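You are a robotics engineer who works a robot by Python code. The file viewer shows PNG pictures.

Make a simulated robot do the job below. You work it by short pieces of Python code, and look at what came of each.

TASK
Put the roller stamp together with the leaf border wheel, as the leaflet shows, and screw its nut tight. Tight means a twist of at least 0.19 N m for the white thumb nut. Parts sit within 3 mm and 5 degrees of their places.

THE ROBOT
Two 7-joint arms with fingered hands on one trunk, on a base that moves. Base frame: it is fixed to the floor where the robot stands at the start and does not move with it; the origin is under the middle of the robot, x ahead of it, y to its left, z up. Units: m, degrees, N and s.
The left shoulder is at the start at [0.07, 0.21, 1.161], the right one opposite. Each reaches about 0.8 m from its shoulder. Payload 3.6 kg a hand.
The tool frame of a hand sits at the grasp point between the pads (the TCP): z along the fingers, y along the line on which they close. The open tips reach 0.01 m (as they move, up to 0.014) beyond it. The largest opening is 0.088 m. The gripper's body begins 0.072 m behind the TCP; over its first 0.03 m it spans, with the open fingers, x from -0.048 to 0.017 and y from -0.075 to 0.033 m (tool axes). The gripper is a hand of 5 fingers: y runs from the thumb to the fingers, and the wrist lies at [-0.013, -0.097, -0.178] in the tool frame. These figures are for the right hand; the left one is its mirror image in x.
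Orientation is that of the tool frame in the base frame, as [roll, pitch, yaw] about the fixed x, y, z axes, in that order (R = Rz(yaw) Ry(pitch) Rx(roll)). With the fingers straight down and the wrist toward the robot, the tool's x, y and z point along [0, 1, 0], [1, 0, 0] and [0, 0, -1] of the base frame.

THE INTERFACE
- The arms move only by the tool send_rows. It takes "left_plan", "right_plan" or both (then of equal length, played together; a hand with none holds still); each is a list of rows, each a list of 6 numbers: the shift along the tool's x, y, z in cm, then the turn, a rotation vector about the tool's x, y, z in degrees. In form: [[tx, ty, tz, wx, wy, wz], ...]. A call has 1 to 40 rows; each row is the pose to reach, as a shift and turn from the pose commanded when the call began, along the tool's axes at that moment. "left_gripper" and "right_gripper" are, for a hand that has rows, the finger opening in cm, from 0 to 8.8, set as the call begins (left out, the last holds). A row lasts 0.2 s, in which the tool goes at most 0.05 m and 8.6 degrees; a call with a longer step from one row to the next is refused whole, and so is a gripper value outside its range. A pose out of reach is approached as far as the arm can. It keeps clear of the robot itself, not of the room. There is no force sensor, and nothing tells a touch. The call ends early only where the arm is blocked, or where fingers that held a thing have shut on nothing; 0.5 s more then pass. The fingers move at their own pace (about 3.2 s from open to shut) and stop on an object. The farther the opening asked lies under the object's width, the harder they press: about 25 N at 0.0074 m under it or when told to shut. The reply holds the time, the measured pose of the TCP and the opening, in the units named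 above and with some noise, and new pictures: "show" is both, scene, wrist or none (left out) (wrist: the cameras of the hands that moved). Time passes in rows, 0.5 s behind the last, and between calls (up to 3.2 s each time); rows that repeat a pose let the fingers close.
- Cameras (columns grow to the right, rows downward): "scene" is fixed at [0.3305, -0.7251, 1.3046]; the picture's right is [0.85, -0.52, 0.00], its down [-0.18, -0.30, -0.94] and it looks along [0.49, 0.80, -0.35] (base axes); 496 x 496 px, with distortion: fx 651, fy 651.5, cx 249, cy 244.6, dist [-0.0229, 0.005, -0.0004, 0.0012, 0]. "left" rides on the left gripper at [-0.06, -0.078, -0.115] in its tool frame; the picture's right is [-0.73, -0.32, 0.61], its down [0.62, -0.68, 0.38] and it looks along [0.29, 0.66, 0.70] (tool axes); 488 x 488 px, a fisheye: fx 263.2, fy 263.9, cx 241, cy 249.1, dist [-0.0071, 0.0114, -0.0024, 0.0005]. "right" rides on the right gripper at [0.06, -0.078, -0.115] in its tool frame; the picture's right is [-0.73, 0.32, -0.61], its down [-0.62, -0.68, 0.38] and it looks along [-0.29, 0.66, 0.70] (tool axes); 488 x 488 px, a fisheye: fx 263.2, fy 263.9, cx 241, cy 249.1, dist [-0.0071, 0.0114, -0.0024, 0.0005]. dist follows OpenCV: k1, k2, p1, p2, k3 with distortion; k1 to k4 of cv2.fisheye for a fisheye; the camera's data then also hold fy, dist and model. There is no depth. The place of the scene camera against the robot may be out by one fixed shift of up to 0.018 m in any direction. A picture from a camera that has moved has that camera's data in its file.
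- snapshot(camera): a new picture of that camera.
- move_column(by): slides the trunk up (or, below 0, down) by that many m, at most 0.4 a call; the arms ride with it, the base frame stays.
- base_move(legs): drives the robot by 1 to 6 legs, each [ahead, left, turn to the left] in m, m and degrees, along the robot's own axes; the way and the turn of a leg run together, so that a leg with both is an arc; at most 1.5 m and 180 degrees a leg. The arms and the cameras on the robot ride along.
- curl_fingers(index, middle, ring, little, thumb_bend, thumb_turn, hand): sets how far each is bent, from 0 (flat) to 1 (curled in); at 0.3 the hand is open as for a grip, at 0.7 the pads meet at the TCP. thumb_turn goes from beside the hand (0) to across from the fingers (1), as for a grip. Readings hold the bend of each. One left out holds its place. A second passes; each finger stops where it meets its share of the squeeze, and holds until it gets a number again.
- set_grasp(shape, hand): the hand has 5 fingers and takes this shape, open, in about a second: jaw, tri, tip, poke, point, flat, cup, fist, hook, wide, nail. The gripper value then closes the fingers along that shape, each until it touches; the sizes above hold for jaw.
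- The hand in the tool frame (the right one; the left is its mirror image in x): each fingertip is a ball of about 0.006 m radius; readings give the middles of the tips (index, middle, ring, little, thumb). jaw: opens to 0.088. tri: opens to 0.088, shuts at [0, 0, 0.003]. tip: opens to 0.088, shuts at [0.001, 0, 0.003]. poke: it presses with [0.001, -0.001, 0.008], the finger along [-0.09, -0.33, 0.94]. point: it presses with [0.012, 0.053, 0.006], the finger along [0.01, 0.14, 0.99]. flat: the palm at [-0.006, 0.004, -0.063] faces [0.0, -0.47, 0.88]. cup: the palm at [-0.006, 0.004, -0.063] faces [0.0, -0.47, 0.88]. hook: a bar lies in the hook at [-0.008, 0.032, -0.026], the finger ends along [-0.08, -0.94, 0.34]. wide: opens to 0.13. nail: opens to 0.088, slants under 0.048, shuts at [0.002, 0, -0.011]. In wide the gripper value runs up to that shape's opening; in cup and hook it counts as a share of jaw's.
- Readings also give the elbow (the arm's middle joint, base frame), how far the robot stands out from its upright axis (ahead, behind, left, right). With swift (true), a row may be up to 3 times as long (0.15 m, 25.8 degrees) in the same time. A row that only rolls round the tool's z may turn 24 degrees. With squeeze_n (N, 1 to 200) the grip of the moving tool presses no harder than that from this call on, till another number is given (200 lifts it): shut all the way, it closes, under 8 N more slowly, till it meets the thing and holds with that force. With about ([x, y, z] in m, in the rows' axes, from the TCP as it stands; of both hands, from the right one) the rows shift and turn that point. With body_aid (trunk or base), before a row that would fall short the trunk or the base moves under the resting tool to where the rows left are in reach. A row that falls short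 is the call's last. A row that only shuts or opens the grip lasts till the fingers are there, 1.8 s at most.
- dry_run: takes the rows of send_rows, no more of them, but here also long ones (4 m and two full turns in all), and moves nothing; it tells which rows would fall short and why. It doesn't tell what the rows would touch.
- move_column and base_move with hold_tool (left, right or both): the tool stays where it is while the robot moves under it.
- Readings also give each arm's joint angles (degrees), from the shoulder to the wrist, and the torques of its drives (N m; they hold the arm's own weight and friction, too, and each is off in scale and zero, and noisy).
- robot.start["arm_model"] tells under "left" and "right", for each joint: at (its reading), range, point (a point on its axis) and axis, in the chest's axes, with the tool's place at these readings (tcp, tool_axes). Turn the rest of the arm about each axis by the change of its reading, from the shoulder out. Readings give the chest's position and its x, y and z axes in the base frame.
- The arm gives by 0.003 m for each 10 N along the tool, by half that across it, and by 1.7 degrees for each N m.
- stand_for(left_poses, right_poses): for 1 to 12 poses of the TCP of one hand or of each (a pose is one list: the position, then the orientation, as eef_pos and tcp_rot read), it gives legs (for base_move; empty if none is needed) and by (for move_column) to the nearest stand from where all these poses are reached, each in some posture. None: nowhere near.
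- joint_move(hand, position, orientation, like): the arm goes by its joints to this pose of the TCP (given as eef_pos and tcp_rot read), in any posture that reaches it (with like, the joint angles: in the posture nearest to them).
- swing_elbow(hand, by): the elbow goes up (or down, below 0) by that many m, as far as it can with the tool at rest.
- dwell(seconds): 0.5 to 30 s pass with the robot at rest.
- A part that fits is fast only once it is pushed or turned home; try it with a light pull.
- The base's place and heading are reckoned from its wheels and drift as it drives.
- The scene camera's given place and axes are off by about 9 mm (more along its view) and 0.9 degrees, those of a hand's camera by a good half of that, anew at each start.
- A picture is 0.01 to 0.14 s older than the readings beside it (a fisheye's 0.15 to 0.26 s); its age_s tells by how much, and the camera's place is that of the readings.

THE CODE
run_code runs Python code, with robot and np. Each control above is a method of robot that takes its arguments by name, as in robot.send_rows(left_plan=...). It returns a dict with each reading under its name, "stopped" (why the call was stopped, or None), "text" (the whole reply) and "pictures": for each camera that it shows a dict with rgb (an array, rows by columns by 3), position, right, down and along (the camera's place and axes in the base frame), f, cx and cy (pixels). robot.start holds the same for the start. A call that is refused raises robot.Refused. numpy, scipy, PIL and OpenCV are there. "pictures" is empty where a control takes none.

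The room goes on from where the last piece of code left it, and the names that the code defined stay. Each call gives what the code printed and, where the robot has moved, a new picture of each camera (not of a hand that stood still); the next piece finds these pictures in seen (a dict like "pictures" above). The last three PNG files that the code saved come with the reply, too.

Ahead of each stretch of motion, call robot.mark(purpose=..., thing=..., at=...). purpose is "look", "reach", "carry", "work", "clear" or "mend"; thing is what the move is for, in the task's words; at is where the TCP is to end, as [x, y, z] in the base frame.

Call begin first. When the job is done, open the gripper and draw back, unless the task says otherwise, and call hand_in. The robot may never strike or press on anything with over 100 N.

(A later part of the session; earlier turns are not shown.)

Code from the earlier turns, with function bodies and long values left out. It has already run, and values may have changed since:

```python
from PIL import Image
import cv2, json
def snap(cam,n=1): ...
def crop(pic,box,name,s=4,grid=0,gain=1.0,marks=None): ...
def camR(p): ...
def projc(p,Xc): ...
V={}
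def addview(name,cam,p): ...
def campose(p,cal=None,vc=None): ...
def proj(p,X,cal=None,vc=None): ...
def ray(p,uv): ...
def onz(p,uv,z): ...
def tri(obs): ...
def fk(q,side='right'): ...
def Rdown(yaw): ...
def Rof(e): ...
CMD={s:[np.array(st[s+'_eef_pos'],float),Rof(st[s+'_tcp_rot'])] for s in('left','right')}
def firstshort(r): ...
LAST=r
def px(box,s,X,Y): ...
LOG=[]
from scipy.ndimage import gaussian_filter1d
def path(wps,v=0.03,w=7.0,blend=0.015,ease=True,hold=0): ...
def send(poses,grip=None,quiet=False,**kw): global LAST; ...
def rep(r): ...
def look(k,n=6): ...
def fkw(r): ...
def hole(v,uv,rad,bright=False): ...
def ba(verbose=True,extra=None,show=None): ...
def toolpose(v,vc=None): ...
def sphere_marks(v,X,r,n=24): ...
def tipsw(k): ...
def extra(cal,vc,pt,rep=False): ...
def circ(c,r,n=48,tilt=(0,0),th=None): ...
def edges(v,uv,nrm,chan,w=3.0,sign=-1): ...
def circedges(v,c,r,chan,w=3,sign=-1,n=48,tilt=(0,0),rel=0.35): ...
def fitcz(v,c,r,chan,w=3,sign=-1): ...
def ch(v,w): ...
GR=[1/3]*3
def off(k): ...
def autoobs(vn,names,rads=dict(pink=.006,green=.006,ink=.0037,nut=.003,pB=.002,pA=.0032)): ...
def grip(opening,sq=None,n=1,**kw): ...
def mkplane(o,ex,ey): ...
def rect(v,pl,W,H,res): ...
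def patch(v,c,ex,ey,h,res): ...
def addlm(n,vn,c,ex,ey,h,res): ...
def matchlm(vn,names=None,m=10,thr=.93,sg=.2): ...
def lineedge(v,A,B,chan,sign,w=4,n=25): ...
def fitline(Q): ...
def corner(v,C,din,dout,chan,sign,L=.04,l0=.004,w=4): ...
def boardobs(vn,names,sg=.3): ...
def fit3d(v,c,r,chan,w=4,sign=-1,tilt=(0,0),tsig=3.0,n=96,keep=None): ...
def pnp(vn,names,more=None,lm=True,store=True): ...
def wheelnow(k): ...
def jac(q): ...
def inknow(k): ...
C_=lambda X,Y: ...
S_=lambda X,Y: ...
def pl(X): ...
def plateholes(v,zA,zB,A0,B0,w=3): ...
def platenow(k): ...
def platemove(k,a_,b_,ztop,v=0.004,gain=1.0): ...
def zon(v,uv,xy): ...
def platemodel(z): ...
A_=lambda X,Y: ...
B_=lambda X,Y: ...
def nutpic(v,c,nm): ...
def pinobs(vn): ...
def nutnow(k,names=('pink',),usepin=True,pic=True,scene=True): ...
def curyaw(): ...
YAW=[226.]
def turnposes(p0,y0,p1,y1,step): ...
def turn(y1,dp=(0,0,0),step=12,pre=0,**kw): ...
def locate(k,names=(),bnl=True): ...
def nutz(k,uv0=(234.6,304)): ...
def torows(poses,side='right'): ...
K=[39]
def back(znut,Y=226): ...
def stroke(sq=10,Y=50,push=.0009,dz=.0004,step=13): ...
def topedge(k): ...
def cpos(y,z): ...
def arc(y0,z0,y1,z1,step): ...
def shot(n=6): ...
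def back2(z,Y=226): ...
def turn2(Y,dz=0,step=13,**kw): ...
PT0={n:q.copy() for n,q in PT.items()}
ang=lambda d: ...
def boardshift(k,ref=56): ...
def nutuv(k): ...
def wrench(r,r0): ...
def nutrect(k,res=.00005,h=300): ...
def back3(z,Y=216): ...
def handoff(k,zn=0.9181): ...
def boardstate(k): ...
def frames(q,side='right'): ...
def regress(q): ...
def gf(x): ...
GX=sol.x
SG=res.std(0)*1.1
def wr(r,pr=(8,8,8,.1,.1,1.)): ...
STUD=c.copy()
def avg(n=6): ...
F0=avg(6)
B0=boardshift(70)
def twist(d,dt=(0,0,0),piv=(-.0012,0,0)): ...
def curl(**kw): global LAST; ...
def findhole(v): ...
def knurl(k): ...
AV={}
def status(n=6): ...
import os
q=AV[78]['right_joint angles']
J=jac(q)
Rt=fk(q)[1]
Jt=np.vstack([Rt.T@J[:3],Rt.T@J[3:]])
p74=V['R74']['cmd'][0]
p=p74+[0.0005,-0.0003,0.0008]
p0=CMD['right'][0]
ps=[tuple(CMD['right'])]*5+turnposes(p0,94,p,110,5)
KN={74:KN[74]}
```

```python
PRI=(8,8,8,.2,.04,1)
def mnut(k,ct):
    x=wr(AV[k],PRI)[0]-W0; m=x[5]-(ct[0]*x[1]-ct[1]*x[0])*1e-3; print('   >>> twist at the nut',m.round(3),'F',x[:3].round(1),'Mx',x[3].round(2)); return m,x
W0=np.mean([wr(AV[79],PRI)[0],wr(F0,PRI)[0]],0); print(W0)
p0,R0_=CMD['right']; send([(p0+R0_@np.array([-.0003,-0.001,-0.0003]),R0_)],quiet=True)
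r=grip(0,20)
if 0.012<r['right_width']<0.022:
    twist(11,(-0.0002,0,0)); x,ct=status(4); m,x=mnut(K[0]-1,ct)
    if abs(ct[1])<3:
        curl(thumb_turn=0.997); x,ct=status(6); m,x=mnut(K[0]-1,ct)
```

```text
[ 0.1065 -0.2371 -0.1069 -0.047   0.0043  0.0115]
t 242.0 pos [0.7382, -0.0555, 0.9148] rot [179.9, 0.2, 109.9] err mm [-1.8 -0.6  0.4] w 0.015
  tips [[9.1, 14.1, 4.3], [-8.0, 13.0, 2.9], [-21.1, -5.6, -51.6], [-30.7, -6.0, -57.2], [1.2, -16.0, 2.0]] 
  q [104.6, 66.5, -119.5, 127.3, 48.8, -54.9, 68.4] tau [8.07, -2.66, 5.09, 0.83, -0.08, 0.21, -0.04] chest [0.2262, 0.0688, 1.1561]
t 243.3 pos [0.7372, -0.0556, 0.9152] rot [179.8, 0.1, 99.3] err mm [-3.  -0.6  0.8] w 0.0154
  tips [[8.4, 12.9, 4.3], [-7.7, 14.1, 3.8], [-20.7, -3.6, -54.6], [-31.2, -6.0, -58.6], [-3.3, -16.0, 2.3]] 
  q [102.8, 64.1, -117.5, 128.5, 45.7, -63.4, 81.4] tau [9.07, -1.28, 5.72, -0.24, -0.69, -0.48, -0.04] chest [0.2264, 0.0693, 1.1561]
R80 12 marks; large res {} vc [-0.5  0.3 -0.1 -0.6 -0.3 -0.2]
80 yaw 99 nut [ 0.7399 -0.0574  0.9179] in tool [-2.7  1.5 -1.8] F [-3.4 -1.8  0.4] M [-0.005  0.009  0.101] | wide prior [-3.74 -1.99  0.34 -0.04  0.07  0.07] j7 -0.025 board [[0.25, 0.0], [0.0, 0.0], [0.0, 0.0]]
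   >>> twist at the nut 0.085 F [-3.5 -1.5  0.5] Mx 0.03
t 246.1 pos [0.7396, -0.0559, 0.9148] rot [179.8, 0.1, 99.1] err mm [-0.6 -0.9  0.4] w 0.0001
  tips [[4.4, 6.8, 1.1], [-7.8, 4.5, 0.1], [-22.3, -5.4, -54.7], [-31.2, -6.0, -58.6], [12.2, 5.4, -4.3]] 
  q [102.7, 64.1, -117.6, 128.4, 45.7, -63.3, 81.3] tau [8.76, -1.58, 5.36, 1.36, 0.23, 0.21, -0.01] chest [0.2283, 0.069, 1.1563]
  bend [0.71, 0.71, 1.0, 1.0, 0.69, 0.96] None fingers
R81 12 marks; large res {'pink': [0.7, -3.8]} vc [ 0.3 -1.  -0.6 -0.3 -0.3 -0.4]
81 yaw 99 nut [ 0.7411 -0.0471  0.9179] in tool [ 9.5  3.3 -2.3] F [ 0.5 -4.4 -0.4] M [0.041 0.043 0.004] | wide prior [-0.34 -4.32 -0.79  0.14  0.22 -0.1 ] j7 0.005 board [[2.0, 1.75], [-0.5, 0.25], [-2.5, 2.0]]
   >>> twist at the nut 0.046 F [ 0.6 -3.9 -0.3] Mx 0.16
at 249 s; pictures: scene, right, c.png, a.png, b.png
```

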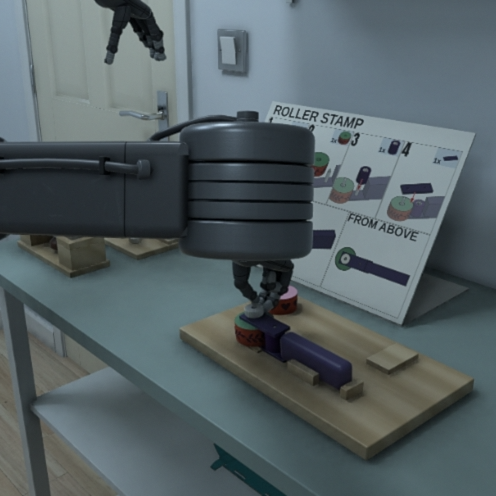

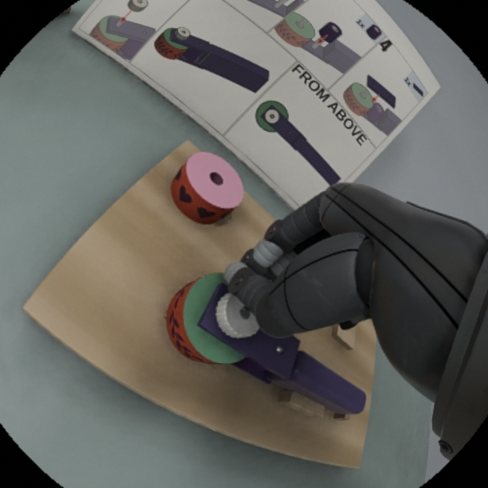

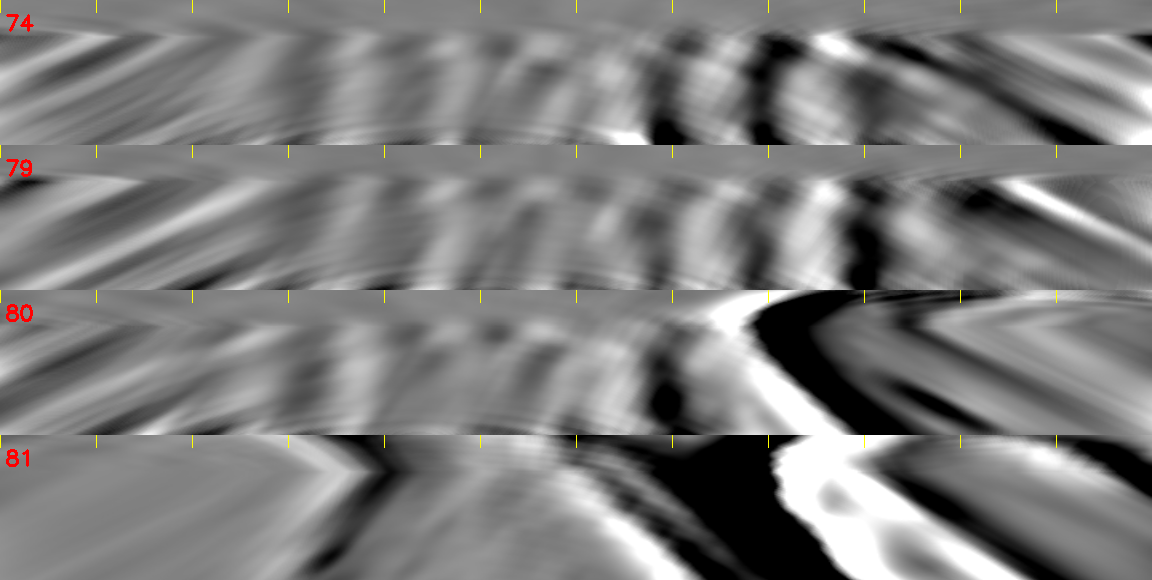

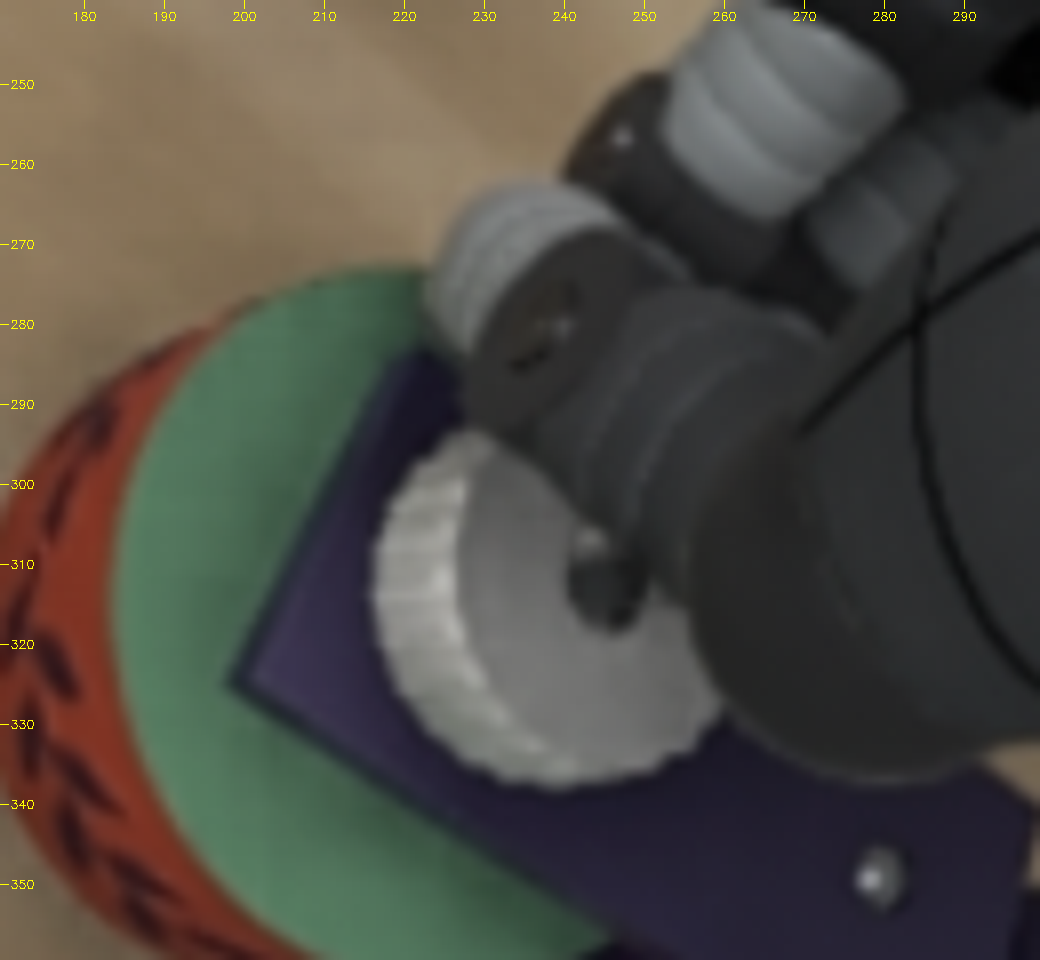

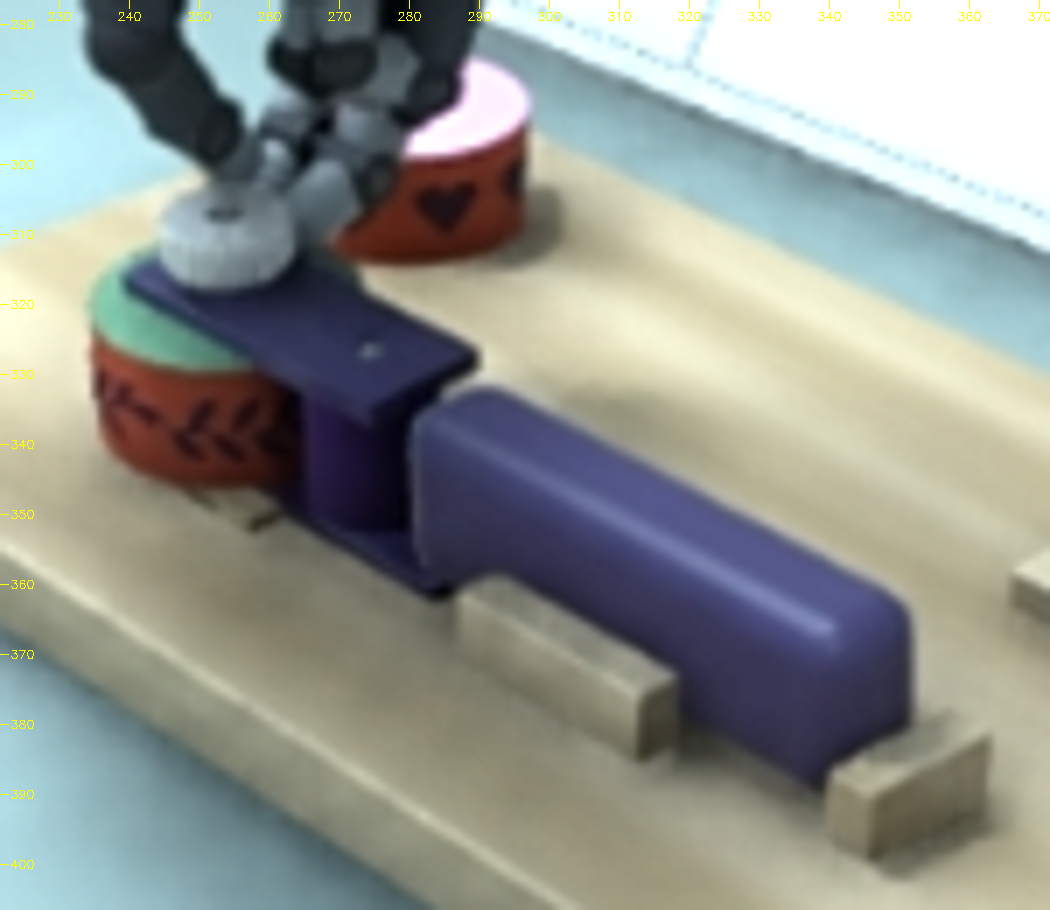

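```python
k=shot(82) if False else None
import inspect
```

```text
at 249 s; pictures: none, as the robot has not moved
```

```python
k=shot(8)
print(k, CMD['right'][0], YAW)
print(LAST['text'])
crop(V['R%d'%k],(140,200,340,400),'a.png',5,10,1.1); crop(V['S%d'%k],(180,240,400,440),'b.png',5,10,1.8)
Image.fromarray(V['S%d'%k]['rgb'].astype(np.uint8)).resize((992,992)).save('c.png')
```

```text
82 [ 0.7402 -0.055   0.9144] [99]
time: 246.1
left_eef_pos: [0.7338, 0.3245, 1.2084]
left_tcp_rot: [-179.9, -0.1, 102.1]
left_width: 0.0878
left_shape: jaw
left_bend: [0.3, 0.3, 0.3, 0.3, 0.3, 0.97]
left_fingertips: [[-0.0053, 0.0488, 0.0019], [0.0087, 0.05, 0.0035], [0.0231, 0.0508, -0.0004], [0.0354, 0.0477, -0.016], [-0.0003, -0.0502, 0.0009]]
left_joint angles: [128.3, 38.1, -99.4, 94.4, 90.3, -81.3, 56.2]
left_joint torques: [11.25, -1.46, 4.69, -3.74, -0.17, -0.08, 0.13]
left_elbow: [0.4154, 0.4979, 1.3131]
right_eef_pos: [0.7396, -0.0559, 0.9148]
right_tcp_rot: [179.8, 0.1, 99.1]
right_width: 0.0001
right_shape: fingers
right_bend: [0.71, 0.71, 1.0, 1.0, 0.69, 0.96]
right_fingertips: [[0.0044, 0.0068, 0.0011], [-0.0078, 0.0045, 0.0001], [-0.0223, -0.0054, -0.0547], [-0.0312, -0.006, -0.0586], [0.0122, 0.0054, -0.0043]]
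right_joint angles: [102.7, 64.1, -117.6, 128.4, 45.7, -63.3, 81.3]
right_joint torques: [8.76, -1.58, 5.36, 1.36, 0.23, 0.21, -0.01]
right_elbow: [0.5468, -0.3497, 1.1767]
trunk travel left (down, up): [-0.691, 0.249]
robot x, y, heading: [0.2297, 0.07, 12.1]
stands out: [0.615, 0.267, 0.446, 0.546]
chest position: [0.2283, 0.069, 1.1563]
chest axes: [[0.9777, 0.2098, -0.0032], [-0.2098, 0.9777, 0.0006], [0.0033, 0.0001, 1.0]]
at 249 s; pictures: a.png, b.png, c.png
```

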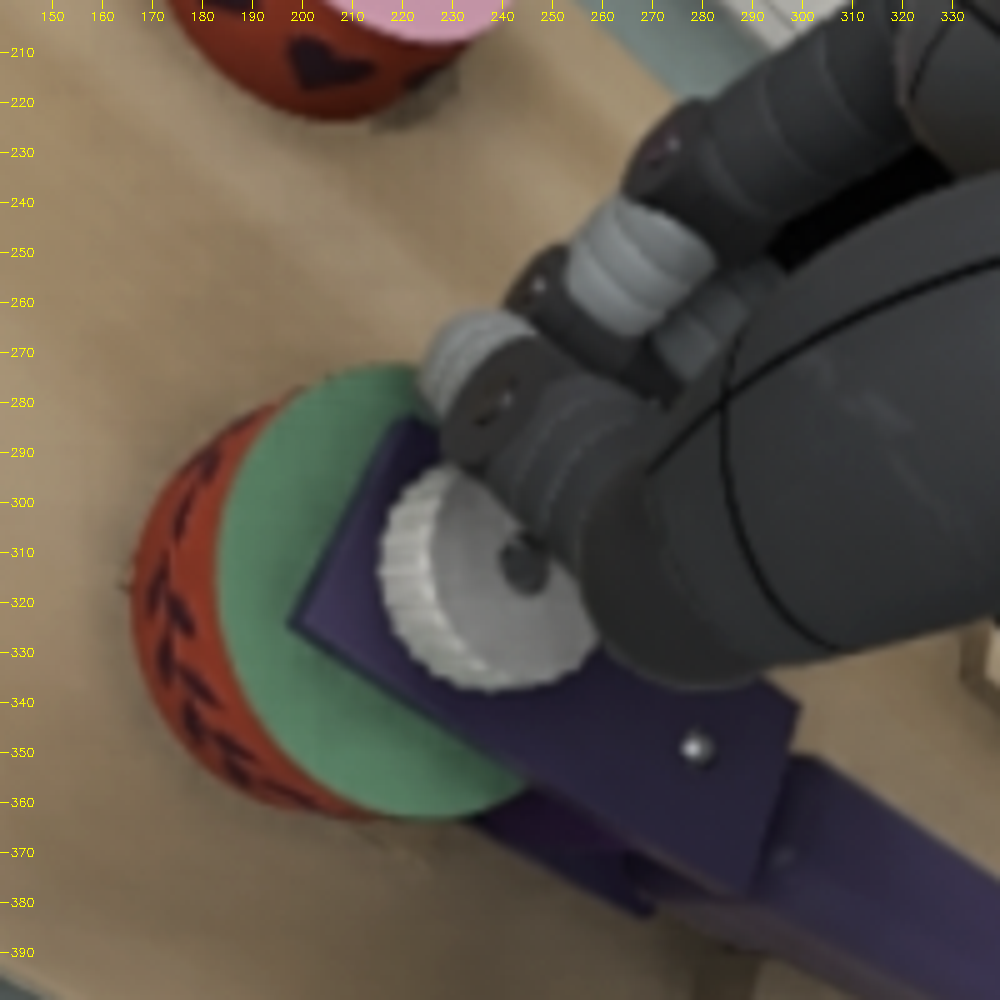

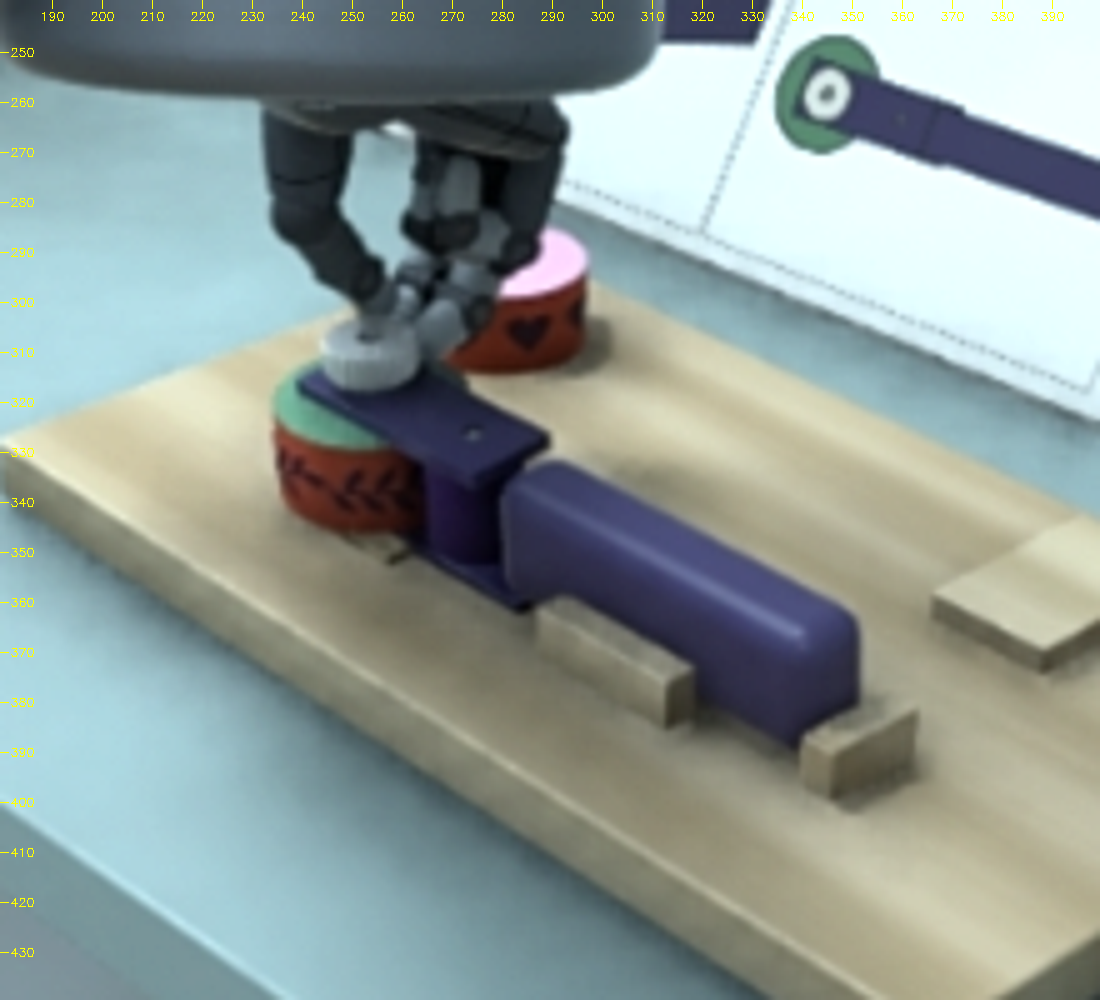

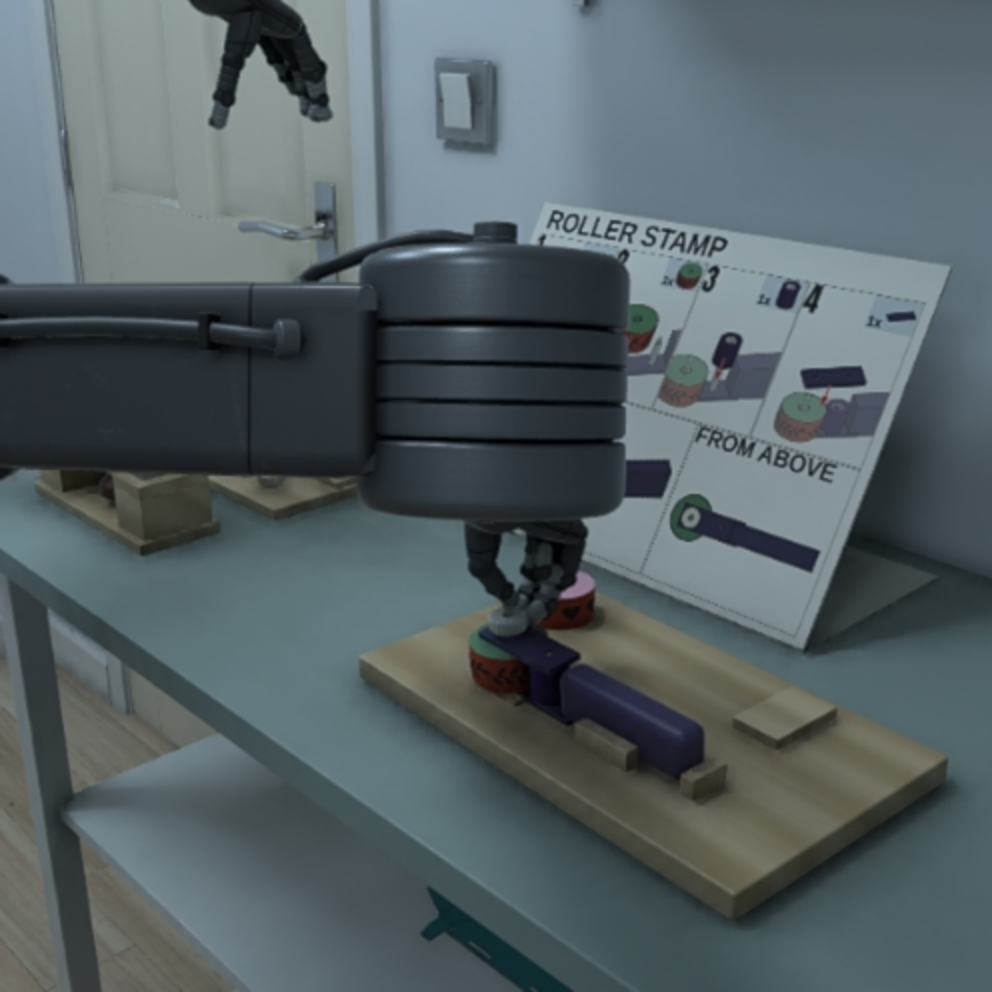

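```python
for k in sorted(AV):
    a=AV[k]; x=wr(a,PRI)[0]-W0
    ft=np.array(a['right_fingertips'])*1e3
    print(k,a['right_shape'],'w',a['right_width'],'bend',a['right_bend'],'I',ft[0].round(1),'M',ft[1].round(1),'T',ft[4].round(1),'F',x[:3].round(1),'M',x[3:].round(3),'yaw',a['right_tcp_rot'][2])
print(PRI,W0,SG)
print(len(LOG))
for p,R,r in LOG[-45:]:
    ft=np.array(r['right_fingertips'])*1e3; x=wr(r,PRI)[0]-W0
    print(r['time'],(p*1e3).round(1),r['right_tcp_rot'][2],r['right_width'],r['right_bend'],'I',ft[0].round(1),'M',ft[1].round(1),'T',ft[4].round(1),'F',x[:3].round(1),'Mz',x[5].round(2))
```

```text
end [0.56, 0.57, 1.0, 1.0, 0.64, 0.97] I [10.6 18.9  4.5] M [-6.7 19.1  3.9] T [ 7.9 -9.5  0.9] F [2.5 0.1 5. ] M [0.309 0.006 0.076] yaw 94.4
79 tri w 0.0384 bend [0.52, 0.53, 0.95, 0.97, 0.51, 1.0] I [ 8.3 25.2  3.8] M [-8.8 25.2  3.9] T [ -0.7 -26.2   1.9] F [ 0.  -0.1 -0.1] M [ 0.013  0.001 -0.004] yaw 110.0
80 tri w 0.0142 bend [0.65, 0.63, 1.0, 1.0, 0.61, 1.0] I [ 6.6 12.   3.4] M [-7.7 14.1  3.8] T [ -2.4 -15.8   2.3] F [-3.5 -1.5  0.5] M [ 0.034 -0.003  0.095] yaw 99.4
81 fingers w 0.0001 bend [0.71, 0.72, 1.0, 1.0, 0.69, 0.96] I [4.4 6.8 1.1] M [-7.8  4.5  0.1] T [12.2  5.4 -4.3] F [ 0.6 -3.9 -0.3] M [0.161 0.003 0.008] yaw 99.1
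(8, 8, 8, 0.2, 0.04, 1) [ 0.1065 -0.2371 -0.1069 -0.047   0.0043  0.0115] [0.4407 0.4676 0.1872 0.2363 0.0912 0.0922 0.0223]
91
112.4 [708.7 -48.9 918.5] -134.1 0.037 [0.54, 0.53, 0.95, 0.96, 0.53, 1.0] I [ 6.1 24.1  3.1] M [-7.5 24.1  2.6] T [  0.6 -24.6   1.5] F [-0.1 -0.1 -0.2] Mz -0.05
114.2 [708.7 -48.9 918.5] -134.1 0.0184 [0.62, 0.63, 0.98, 1.0, 0.61, 1.0] I [ 6.6 14.8  3.3] M [-7.7 13.   3.3] T [ -0.4 -17.1   2.1] F [ 0.8  0.9 -0.6] Mz -0.02
118.4 [708.7 -48.9 917.7] 52.2 0.0188 [0.63, 0.63, 1.0, 1.0, 0.61, 1.0] I [ 6.6 14.8  3.3] M [-6.4 13.2  5. ] T [ -0.4 -17.1   2.1] F [ 2.4 -1.8  1.3] Mz -0.02
123.2 [708.7 -48.9 917.6] -133.9 0.0372 [0.54, 0.54, 0.95, 0.97, 0.52, 1.0] I [ 6.4 23.6  2.9] M [-7.6 24.1  3.5] T [ -0.6 -24.9   1.6] F [ 0.3 -0.4  0.4] Mz -0.04
125.0 [708.7 -48.9 917.6] -133.9 0.0193 [0.62, 0.63, 0.99, 0.99, 0.6, 1.0] I [ 7.  15.1  3.2] M [-7.5 14.2  2.7] T [ -0.2 -16.4   1.9] F [ 0.1  1.  -0. ] Mz -0.01
129.2 [708.7 -48.9 917. ] 54.0 0.0192 [0.62, 0.63, 1.0, 1.0, 0.61, 1.0] I [ 7.  15.1  3.2] M [-8.5 14.7  3. ] T [  0.9 -15.3   1.6] F [ 1.2 -0.8 -0.7] Mz -0.0
133.9 [708.7 -48.9 917.1] -134.1 0.036 [0.54, 0.53, 0.95, 0.96, 0.54, 1.0] I [ 7.1 22.5  3.6] M [-8.5 24.2  3.6] T [ -0.5 -23.4   1.7] F [ 0.1 -0.  -0.4] Mz -0.01
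135.5 [708.7 -48.9 917.1] -134.1 0.0187 [0.63, 0.63, 0.99, 1.0, 0.6, 1.0] I [ 7.3 14.5  2.9] M [-6.8 14.1  3.3] T [  0.5 -16.3   2.1] F [ 0.   0.7 -1.1] Mz 0.01
139.8 [708.7 -48.9 916.5] 54.3 0.0174 [0.62, 0.63, 1.0, 1.0, 0.61, 1.0] I [ 6.5 13.9  4.7] M [-8.9 14.4  2.9] T [  0.5 -16.3   2.1] F [ 1.7 -1.4 -0.6] Mz -0.05
144.6 [708.7 -48.9 916.7] -134.2 0.0358 [0.54, 0.53, 0.95, 0.96, 0.53, 1.0] I [ 8.2 23.5  2.2] M [-7.2 24.4  4.2] T [  0.2 -25.5   1.5] F [-0.   0.1  0.1] Mz -0.04
146.5 [708.7 -48.9 916.7] -134.4 0.0187 [0.64, 0.64, 0.98, 0.99, 0.59, 1.0] I [ 8.2 13.3  2.8] M [-6.6 13.2  2.9] T [ -0.1 -18.5   2.5] F [-0.8  0.6  0.1] Mz 0.02
149.6 [708.7 -48.9 916.1] 140.3 0.017 [0.64, 0.63, 1.0, 1.0, 0.61, 1.0] I [ 6.6 12.3  3.9] M [-7.4 14.6  2.5] T [ -0.1 -18.4   3.5] F [-0.6 -1.9  0.5] Mz 0.01
152.1 [708.7 -48.9 915.9] 55.8 0.0179 [0.64, 0.64, 1.0, 1.0, 0.6, 1.0] I [ 6.6 12.3  3.9] M [-7.4 14.6  2.5] T [  0.3 -18.    2.4] F [-0.1 -2.8  2.2] Mz 0.04
156.8 [708.1 -48.3 916.2] -133.7 0.0357 [0.54, 0.54, 0.95, 0.96, 0.54, 1.0] I [ 8.  24.4  3.1] M [-7.5 24.5  2.8] T [ -0.1 -24.6   1.3] F [ 0.1 -0.3 -0.1] Mz -0.04
158.4 [708.1 -48.3 916.2] -133.8 0.0182 [0.63, 0.63, 0.98, 0.99, 0.6, 1.0] I [ 7.1 14.4  2.9] M [-8.4 13.5  2.9] T [ -0.2 -17.1   1.3] F [ 0.   0.6 -0.5] Mz -0.01
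161.0 [709.3 -48.2 915.7] 139.9 0.0171 [0.63, 0.63, 1.0, 1.0, 0.61, 1.0] I [ 7.1 13.4  2.6] M [-8.4 13.5  2.9] T [ -1.2 -16.1   1.9] F [ 0.1  0.  -1.6] Mz 0.01
163.1 [709.5 -49.4 915.5] 57.9 0.0179 [0.63, 0.63, 1.0, 1.0, 0.6, 1.0] I [ 6.7 14.   2.4] M [-8.4 13.5  2.9] T [ -1.2 -16.1   1.9] F [-2.   0.5 -2. ] Mz 0.04
167.8 [708.2 -48.4 915.8] -133.9 0.035 [0.54, 0.53, 0.95, 0.96, 0.54, 1.0] I [ 7.6 24.2  2.5] M [-6.9 24.   2.9] T [ -5.1 -25.4   2.6] F [ 0.1  0.  -0.1] Mz -0.02
169.9 [708.2 -48.4 915.8] -134.0 0.0 [0.71, 0.71, 0.97, 0.98, 0.7, 1.0] I [8.  3.5 2.7] M [-6.7 -0.1  3.5] T [ 1.1 -3.2  2.3] F [-0.1  0.3  0.6] Mz -0.01
171.0 [708.2 -48.4 931.8] -135.8 0.0 [0.71, 0.71, 0.99, 1.0, 0.7, 1.0] I [8.  3.5 2.7] M [-6.6  2.3  4.1] T [ 1.  -4.   1.6] F [ 0.4 -0.2 -1.7] Mz -0.03
173.0 [734.  -40.2 931. ] -143.8 0.0372 [0.53, 0.53, 0.95, 0.96, 0.54, 1.0] I [ 7.  25.   3.8] M [-7.2 24.9  2.3] T [  0.3 -25.4   3.4] F [-0.4  0.5 -0.1] Mz 0.02
174.2 [734.4 -39.5 916.8] -143.8 0.0372 [0.53, 0.53, 0.95, 0.96, 0.54, 1.0] I [ 7.  25.   3.8] M [-7.2 24.9  2.3] T [  0.3 -25.4   3.4] F [-0.7  0.3  0.5] Mz -0.02
176.0 [734.4 -39.5 916.8] -143.8 0.0189 [0.62, 0.62, 0.99, 1.0, 0.61, 1.0] I [ 6.5 14.   3. ] M [-7.5 15.5  3.3] T [  1.7 -16.    1.6] F [-0.2  0.9 -0.7] Mz -0.03
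177.9 [734.7 -39.4 916.6] 175.9 0.0182 [0.63, 0.62, 1.0, 1.0, 0.61, 1.0] I [ 8.1 14.2  3.5] M [-8.  14.7  2.7] T [ -0.5 -15.7   1.9] F [ 1.1 -0.4 -1.2] Mz 0.02
179.7 [735.  -39.5 916.5] 136.2 0.0179 [0.62, 0.62, 1.0, 1.0, 0.62, 1.0] I [ 7.4 13.5  3.1] M [-8.  14.7  2.7] T [  0.3 -16.2   2.1] F [ 0.3 -1.4 -1.6] Mz 0.04
181.5 [735.2 -39.8 916.4] 96.2 0.0177 [0.63, 0.62, 1.0, 1.0, 0.62, 1.0] I [ 7.4 13.5  3.1] M [-8.  14.7  2.7] T [ -1.4 -14.7   2.2] F [-1.7 -1.3 -1.6] Mz 0.11
183.0 [735.1 -40.1 916.3] 62.4 0.0174 [0.63, 0.61, 1.0, 1.0, 0.62, 1.0] I [ 7.4 15.2  2.8] M [-6.9 16.3  2.5] T [ -1.6 -16.    2.6] F [-5.8  1.6 -1.7] Mz 0.2
188.7 [734.4 -39.5 916.6] -144.1 0.0386 [0.53, 0.52, 0.95, 0.96, 0.51, 1.0] I [ 7.4 25.1  2.6] M [-6.8 25.4  3.1] T [ -0.9 -26.1   2. ] F [-0.5  0.1  0.6] Mz -0.0
188.9 [734.4 -40.2 916.3] -144.1 0.0386 [0.53, 0.52, 0.95, 0.96, 0.51, 1.0] I [ 7.4 25.1  2.6] M [-6.8 25.4  3.1] T [ -0.9 -26.1   2. ] F [ 0.6 -0.  -0.4] Mz -0.02
191.0 [734.4 -40.2 916.3] -144.1 0.0187 [0.64, 0.64, 0.99, 1.0, 0.6, 1.0] I [ 6.7 12.8  3.2] M [-7.8 14.1  2.8] T [ -0.9 -18.3   2.3] F [ 0.4 -0.4 -0.5] Mz -0.02
192.6 [734.6 -40.1 916.2] -179.5 0.0161 [0.66, 0.62, 1.0, 1.0, 0.6, 1.0] I [ 8.3 11.4  3.4] M [-8.1 14.3  3.9] T [ -5.9 -16.4   1.5] F [-0.7 -1.5 -0.1] Mz 0.16
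194.3 [734.8 -40.2 916.1] 144.1 0.0083 [0.71, 0.71, 1.0, 1.0, 0.67, 1.0] I [6.9 6.  2.5] M [-8.1  4.3  1.9] T [ 2.9 -2.4 -0.3] F [-2.4 -5.  -1.6] Mz 0.1
195.8 [734.9 -36.6 933.1] 144.0 0.0 [0.7, 0.72, 1.0, 1.0, 0.72, 1.0] I [7.  5.1 4.1] M [-7.7 -0.9  1.6] T [ 2.  -4.2  0.6] F [ 0.1 -0.7 -0.1] Mz 0.01
197.9 [742.8 -52.2 931. ] 116.1 0.0382 [0.53, 0.53, 0.95, 0.96, 0.53, 1.0] I [ 7.5 24.7  3.7] M [-6.7 24.8  3.1] T [  0.1 -25.5   2.5] F [-0.3 -1.5 -0.7] Mz 0.04
199.3 [740.1 -54.3 913.9] 116.1 0.0382 [0.53, 0.53, 0.95, 0.96, 0.53, 1.0] I [ 7.5 24.7  3.7] M [-6.7 24.8  3.1] T [  0.1 -25.5   2.5] F [0.2 2.  1.5] Mz 0.02
203.9 [740.1 -54.3 913.9] 115.9 0.0161 [0.62, 0.65, 0.99, 1.0, 0.59, 1.0] I [ 7.7 13.8  4. ] M [-8.1 11.6  2.9] T [  1.3 -16.9   2. ] F [ 1.5 -1.8  1. ] Mz -0.08
205.6 [740.3 -54.  913.3] 104.3 0.0158 [0.63, 0.64, 1.0, 1.0, 0.6, 1.0] I [ 8.2 13.   4.5] M [-7.5 13.   3.7] T [ -3.8 -16.5   2.1] F [-2.7 -2.1  1.2] Mz 0.08
212.4 [740.3 -54.  913.3] 104.1 0.0359 [0.54, 0.54, 0.96, 0.97, 0.53, 1.0] I [ 7.9 22.9  2.4] M [-7.5 24.2  3.3] T [ -0.7 -24.7   2.5] F [-0.1 -0.1  0.1] Mz -0.02
215.5 [740.9 -55.2 913.3] 104.1 0.0359 [0.54, 0.54, 0.95, 0.96, 0.53, 1.0] I [ 7.9 22.9  2.4] M [-7.5 24.2  3.3] T [ -0.7 -24.7   2.5] F [-0.1  0.2 -0.7] Mz -0.06
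217.4 [740.9 -55.2 913.3] 104.1 0.0123 [0.63, 0.62, 0.99, 1.0, 0.61, 1.0] I [ 7.9 13.1  4.8] M [-2.6 13.7  4.5] T [  0.8 -15.    3.2] F [ 2.4 -1.6  1.9] Mz -0.05
223.3 [737.7 -54.9 913.3] 94.2 0.0152 [0.58, 0.58, 1.0, 1.0, 0.64, 1.0] I [ 9.8 17.2  5. ] M [-6.7 19.1  3.9] T [ -3.  -10.6   1.1] F [-0.3 -2.2  3.7] Mz 0.06
236.1 [740.8 -54.3 914.1] 110.1 0.0384 [0.52, 0.53, 0.95, 0.97, 0.51, 1.0] I [ 8.3 25.2  3.8] M [-8.8 25.2  3.9] T [ -0.7 -26.2   1.9] F [ 0.1  0.5 -0.2] Mz -0.04
240.2 [740.  -54.9 914.4] 110.0 0.0384 [0.52, 0.53, 0.95, 0.97, 0.51, 1.0] I [ 8.3 25.2  3.8] M [-8.8 25.2  3.9] T [ -0.7 -26.2   1.9] F [-0.6 -1.7 -1.6] Mz 0.04
242.0 [740.  -54.9 914.4] 109.9 0.015 [0.61, 0.64, 0.99, 1.0, 0.6, 1.0] I [ 9.1 14.1  4.3] M [-8.  13.   2.9] T [  1.2 -16.    2. ] F [ 0.6 -1.1  2. ] Mz -0.04
243.3 [740.2 -55.  914.4] 99.3 0.0154 [0.63, 0.63, 1.0, 1.0, 0.6, 1.0] I [ 8.4 12.9  4.3] M [-7.7 14.1  3.8] T [ -3.3 -16.    2.3] F [-2.7 -0.5 -0.5] Mz 0.03
at 249 s; pictures: none, as the robot has not moved
```

```python
for k in sorted(AV):
    a=AV[k]; x=wr(a,PRI)[0]-W0
    ft=np.array(a['right_fingertips'])*1e3
    print(k,a['right_shape'],'w',a['right_width'],'bend',a['right_bend'],'I',ft[0].round(1),'M',ft[1].round(1),'T',ft[4].round(1),'F',x[:3].round(1),'M',x[3:].round(3),'yaw',a['right_tcp_rot'][2])
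print({n:(np.array(p)*1e3).round(1).tolist() for n,p in PT0.items() if not n.startswith('L') and not n.startswith('m')})
print(STUD)
print(robot.start['arm_model']['right'])
```

```text
78 fingers w 0.0125 bend [0.56, 0.57, 1.0, 1.0, 0.64, 0.97] I [10.6 18.9  4.5] M [-6.7 19.1  3.9] T [ 7.9 -9.5  0.9] F [2.5 0.1 5. ] M [0.309 0.006 0.076] yaw 94.4
79 tri w 0.0384 bend [0.52, 0.53, 0.95, 0.97, 0.51, 1.0] I [ 8.3 25.2  3.8] M [-8.8 25.2  3.9] T [ -0.7 -26.2   1.9] F [ 0.  -0.1 -0.1] M [ 0.013  0.001 -0.004] yaw 110.0
80 tri w 0.0142 bend [0.65, 0.63, 1.0, 1.0, 0.61, 1.0] I [ 6.6 12.   3.4] M [-7.7 14.1  3.8] T [ -2.4 -15.8   2.3] F [-3.5 -1.5  0.5] M [ 0.034 -0.003  0.095] yaw 99.4
81 fingers w 0.0001 bend [0.71, 0.72, 1.0, 1.0, 0.69, 0.96] I [4.4 6.8 1.1] M [-7.8  4.5  0.1] T [12.2  5.4 -4.3] F [ 0.6 -3.9 -0.3] M [0.161 0.003 0.008] yaw 99.1
{'axle': [706.6, -50.5, 917.9], 'bFR': [894.5, -259.5, 869.7], 'bNL': [628.3, 28.9, 869.8], 'bNR': [700.2, -301.8, 869.8], 'green': [750.2, -252.8, 896.5], 'ink': [781.4, -46.5, 896.6], 'lBR': [951.3, -110.0, 854.8], 'lTR': [1096.4, -77.8, 1115.6], 'nut': [782.0, -95.4, 882.6], 'pA': [823.7, -167.4, 883.4], 'pB': [832.2, -206.9, 883.5], 'pin': [715.3, -89.8, 906.2], 'pink': [786.1, 18.1, 896.4], 'bFL': [824.6, 71.0, 869.3], 'f0': [909.6, 250.8, 919.7], 'f1': [925.3, 296.3, 962.7], 'f10': [1054.1, 15.3, 1077.6], 'f11': [1070.0, -56.6, 1078.2], 'f12': [1035.6, -31.8, 1029.0], 'f13': [997.5, 166.3, 1036.8], 'f14': [1032.5, 114.9, 1077.7], 'f15': [960.4, 279.0, 1015.6], 'f16': [891.8, 246.8, 888.3], 'f17': [912.7, 172.5, 896.1], 'f2': [938.3, 230.7, 960.9], 'f3': [923.6, 174.8, 915.5], 'f4': [956.4, 73.0, 933.8], 'f5': [953.0, 27.8, 910.7], 'f6': [975.6, -76.9, 910.9], 'f7': [983.6, 39.5, 967.1], 'f8': [1001.5, -42.8, 967.1], 'f9': [1015.8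, 68.1, 1032.0], 'hB': [716.0, -90.0, 906.7], 'cFR': [733.0, -101.6, 905.6], 'stud': [707.6, -50.1, 917.8], 'bNL2': [627.7, 29.3, 869.8]}
[ 0.7382 -0.057   0.9179]
{'at': [-11.19, 123.88, 19.78, 118.03, 96.34, -51.0, 45.72], 'range': [[-66.0, 170.0], [-23.0, 147.0], [-147.0, 147.0], [2.0, 144.0], [-164.0, 164.0], [-81.0, 81.0], [-172.0, 172.0]], 'point': [[0.0672, -0.1417, 0.0004], [0.0672, -0.2097, 0.0004], [0.077, -0.286, 0.0508], [0.1284, -0.4587, 0.1712], [0.2202, -0.4256, 0.1704], [0.3811, -0.3154, 0.1361], [0.4144, -0.3154, 0.0923]], 'axis': [[0.0, -1.0, 0.0005], [-0.9815, 0.0001, 0.1917], [0.1069, -0.8299, 0.5476], [-0.1824, 0.5251, 0.8313], [0.8125, 0.5566, -0.1732], [0.5704, -0.6979, 0.4332], [0.6048, -0.0001, -0.7964]], 'slides': [False, False, False, False, False, False, False], 'tcp': [0.4787, -0.3028, -0.0413], 'tool_axes': [[-0.0003, 1.0, -0.0003], [1.0, 0.0003, 0.0037], [0.0037, -0.0003, -1.0]]}
at 249 s; pictures: none, as the robot has not moved
```

```python
print([n for n in V][:60])
crop(V['S0'],(200,280,380,420),'a.png',6,10,1.9)
```

```text
['S0', 'R0', 'L0', 'R1', 'S1', 'R2', 'S2', 'R3', 'S3', 'R4', 'S4', 'R5', 'S5', 'R6', 'S6', 'R7', 'S7', 'R8', 'S8', 'R9', 'S9', 'R10', 'S10', 'R11', 'S11', 'R12', 'S12', 'R13', 'S13', 'R14', 'S14', 'R15', 'S15', 'R16', 'S16', 'R17', 'S17', 'R18', 'S18', 'R19', 'S19', 'R20', 'S20', 'R21', 'S21', 'R22', 'S22', 'R23', 'S23', 'R24', 'S24', 'R25', 'S25', 'R26', 'S26', 'R27', 'S27', 'R28', 'S28', 'R29']
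at 249 s; pictures: a.png
```

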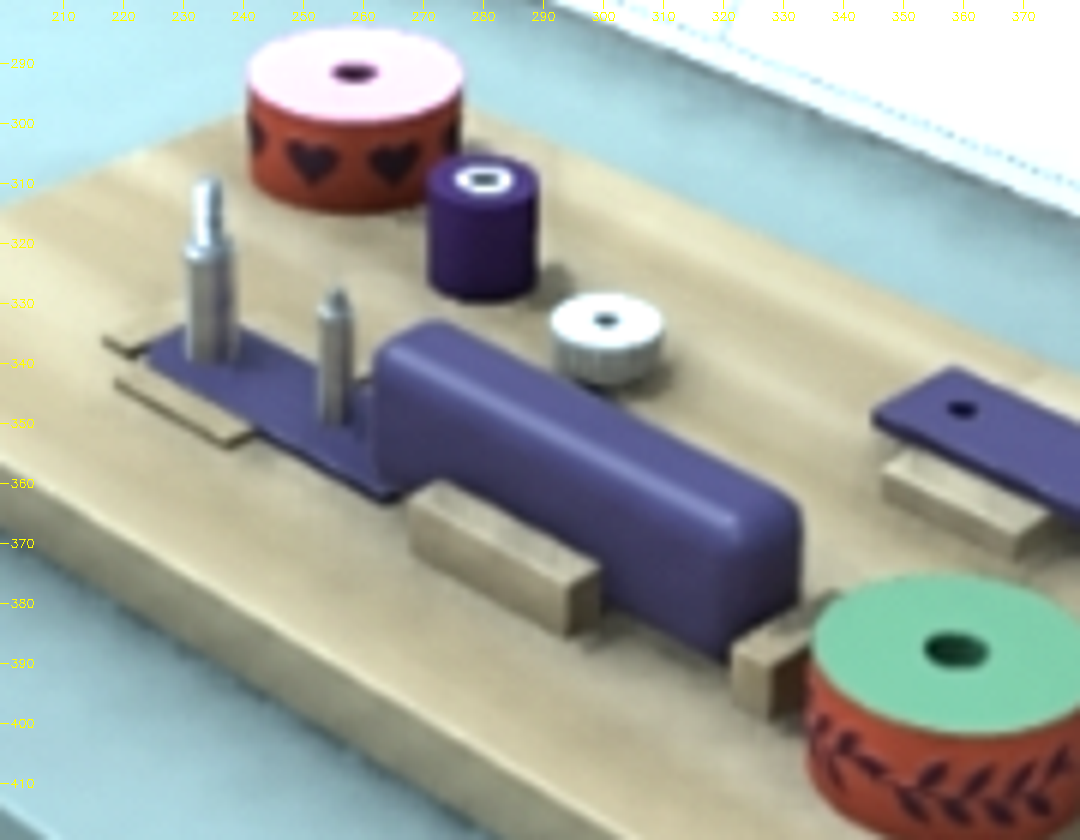

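```python
p0,R0_=CMD['right']; ey=R0_[:,1]
p1=p0+ey*.004+[0,0,.003]; p2=p0+ey*.005+[0,0,.028]
robot.mark(purpose="mend",thing="white thumb nut",at=[float(x) for x in p2])
ps=path([(p1,R0_),(p2,R0_)],v=0.004,blend=0.002)
print(len(ps))
r=send(ps)
k=shot(8); print(k); print(r['text'])
crop(V['R%d'%k],(120,180,320,380),'a.png',5,10,1.1); crop(V['S%d'%k],(180,240,400,440),'b.png',5,10,1.8)
```

```text
11
t 251.4 pos [0.7441, -0.0542, 0.9422] rot [179.8, 0.0, 99.2] err mm [-1.1  0.  -0.2] w 0.0001
  tips [[4.4, 6.8, 1.1], [-8.3, 1.2, -2.8], [-22.3, -5.4, -54.7], [-31.2, -6.0, -58.6], [12.1, 5.6, -4.6]] 
  q [105.7, 64.5, -115.2, 128.3, 51.2, -65.2, 77.9] tau [9.87, -2.41, 6.18, -0.21, -0.51, 0.2, 0.01] chest [0.2266, 0.068, 1.1555]
83
time: 251.4
left_eef_pos: [0.7336, 0.3247, 1.2084]
left_tcp_rot: [-179.9, -0.1, 102.1]
left_width: 0.0878
left_shape: jaw
left_bend: [0.3, 0.3, 0.3, 0.3, 0.3, 0.97]
left_fingertips: [[-0.0053, 0.0488, 0.0019], [0.0087, 0.05, 0.0035], [0.0231, 0.0508, -0.0004], [0.0354, 0.0477, -0.016], [-0.0003, -0.0502, 0.0009]]
left_joint angles: [128.2, 38.1, -99.5, 94.3, 90.2, -81.2, 56.1]
left_joint torques: [11.51, -1.14, 4.89, -3.23, -0.18, -0.12, 0.16]
left_elbow: [0.4141, 0.4976, 1.3092]
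right_eef_pos: [0.7441, -0.0542, 0.9422]
right_tcp_rot: [179.8, 0.0, 99.2]
right_width: 0.0001
right_shape: fingers
right_bend: [0.71, 0.74, 1.0, 1.0, 0.69, 0.96]
right_fingertips: [[0.0044, 0.0068, 0.0011], [-0.0083, 0.0012, -0.0028], [-0.0223, -0.0054, -0.0547], [-0.0312, -0.006, -0.0586], [0.0121, 0.0056, -0.0046]]
right_joint angles: [105.7, 64.5, -115.2, 128.3, 51.2, -65.2, 77.9]
right_joint torques: [9.87, -2.41, 6.18, -0.21, -0.51, 0.2, 0.01]
right_elbow: [0.5423, -0.3483, 1.1863]
right joints allow a turn about the tool's z of: [90.0, -140.0]
trunk travel left (down, up): [-0.691, 0.249]
robot x, y, heading: [0.2297, 0.0701, 12.1]
stands out: [0.615, 0.267, 0.446, 0.546]
chest position: [0.2266, 0.068, 1.1555]
chest axes: [[0.9777, 0.21, -0.0027], [-0.21, 0.9777, 0.0004], [0.0027, 0.0001, 1.0]]
at 251 s; pictures: scene, right, a.png, b.png
```

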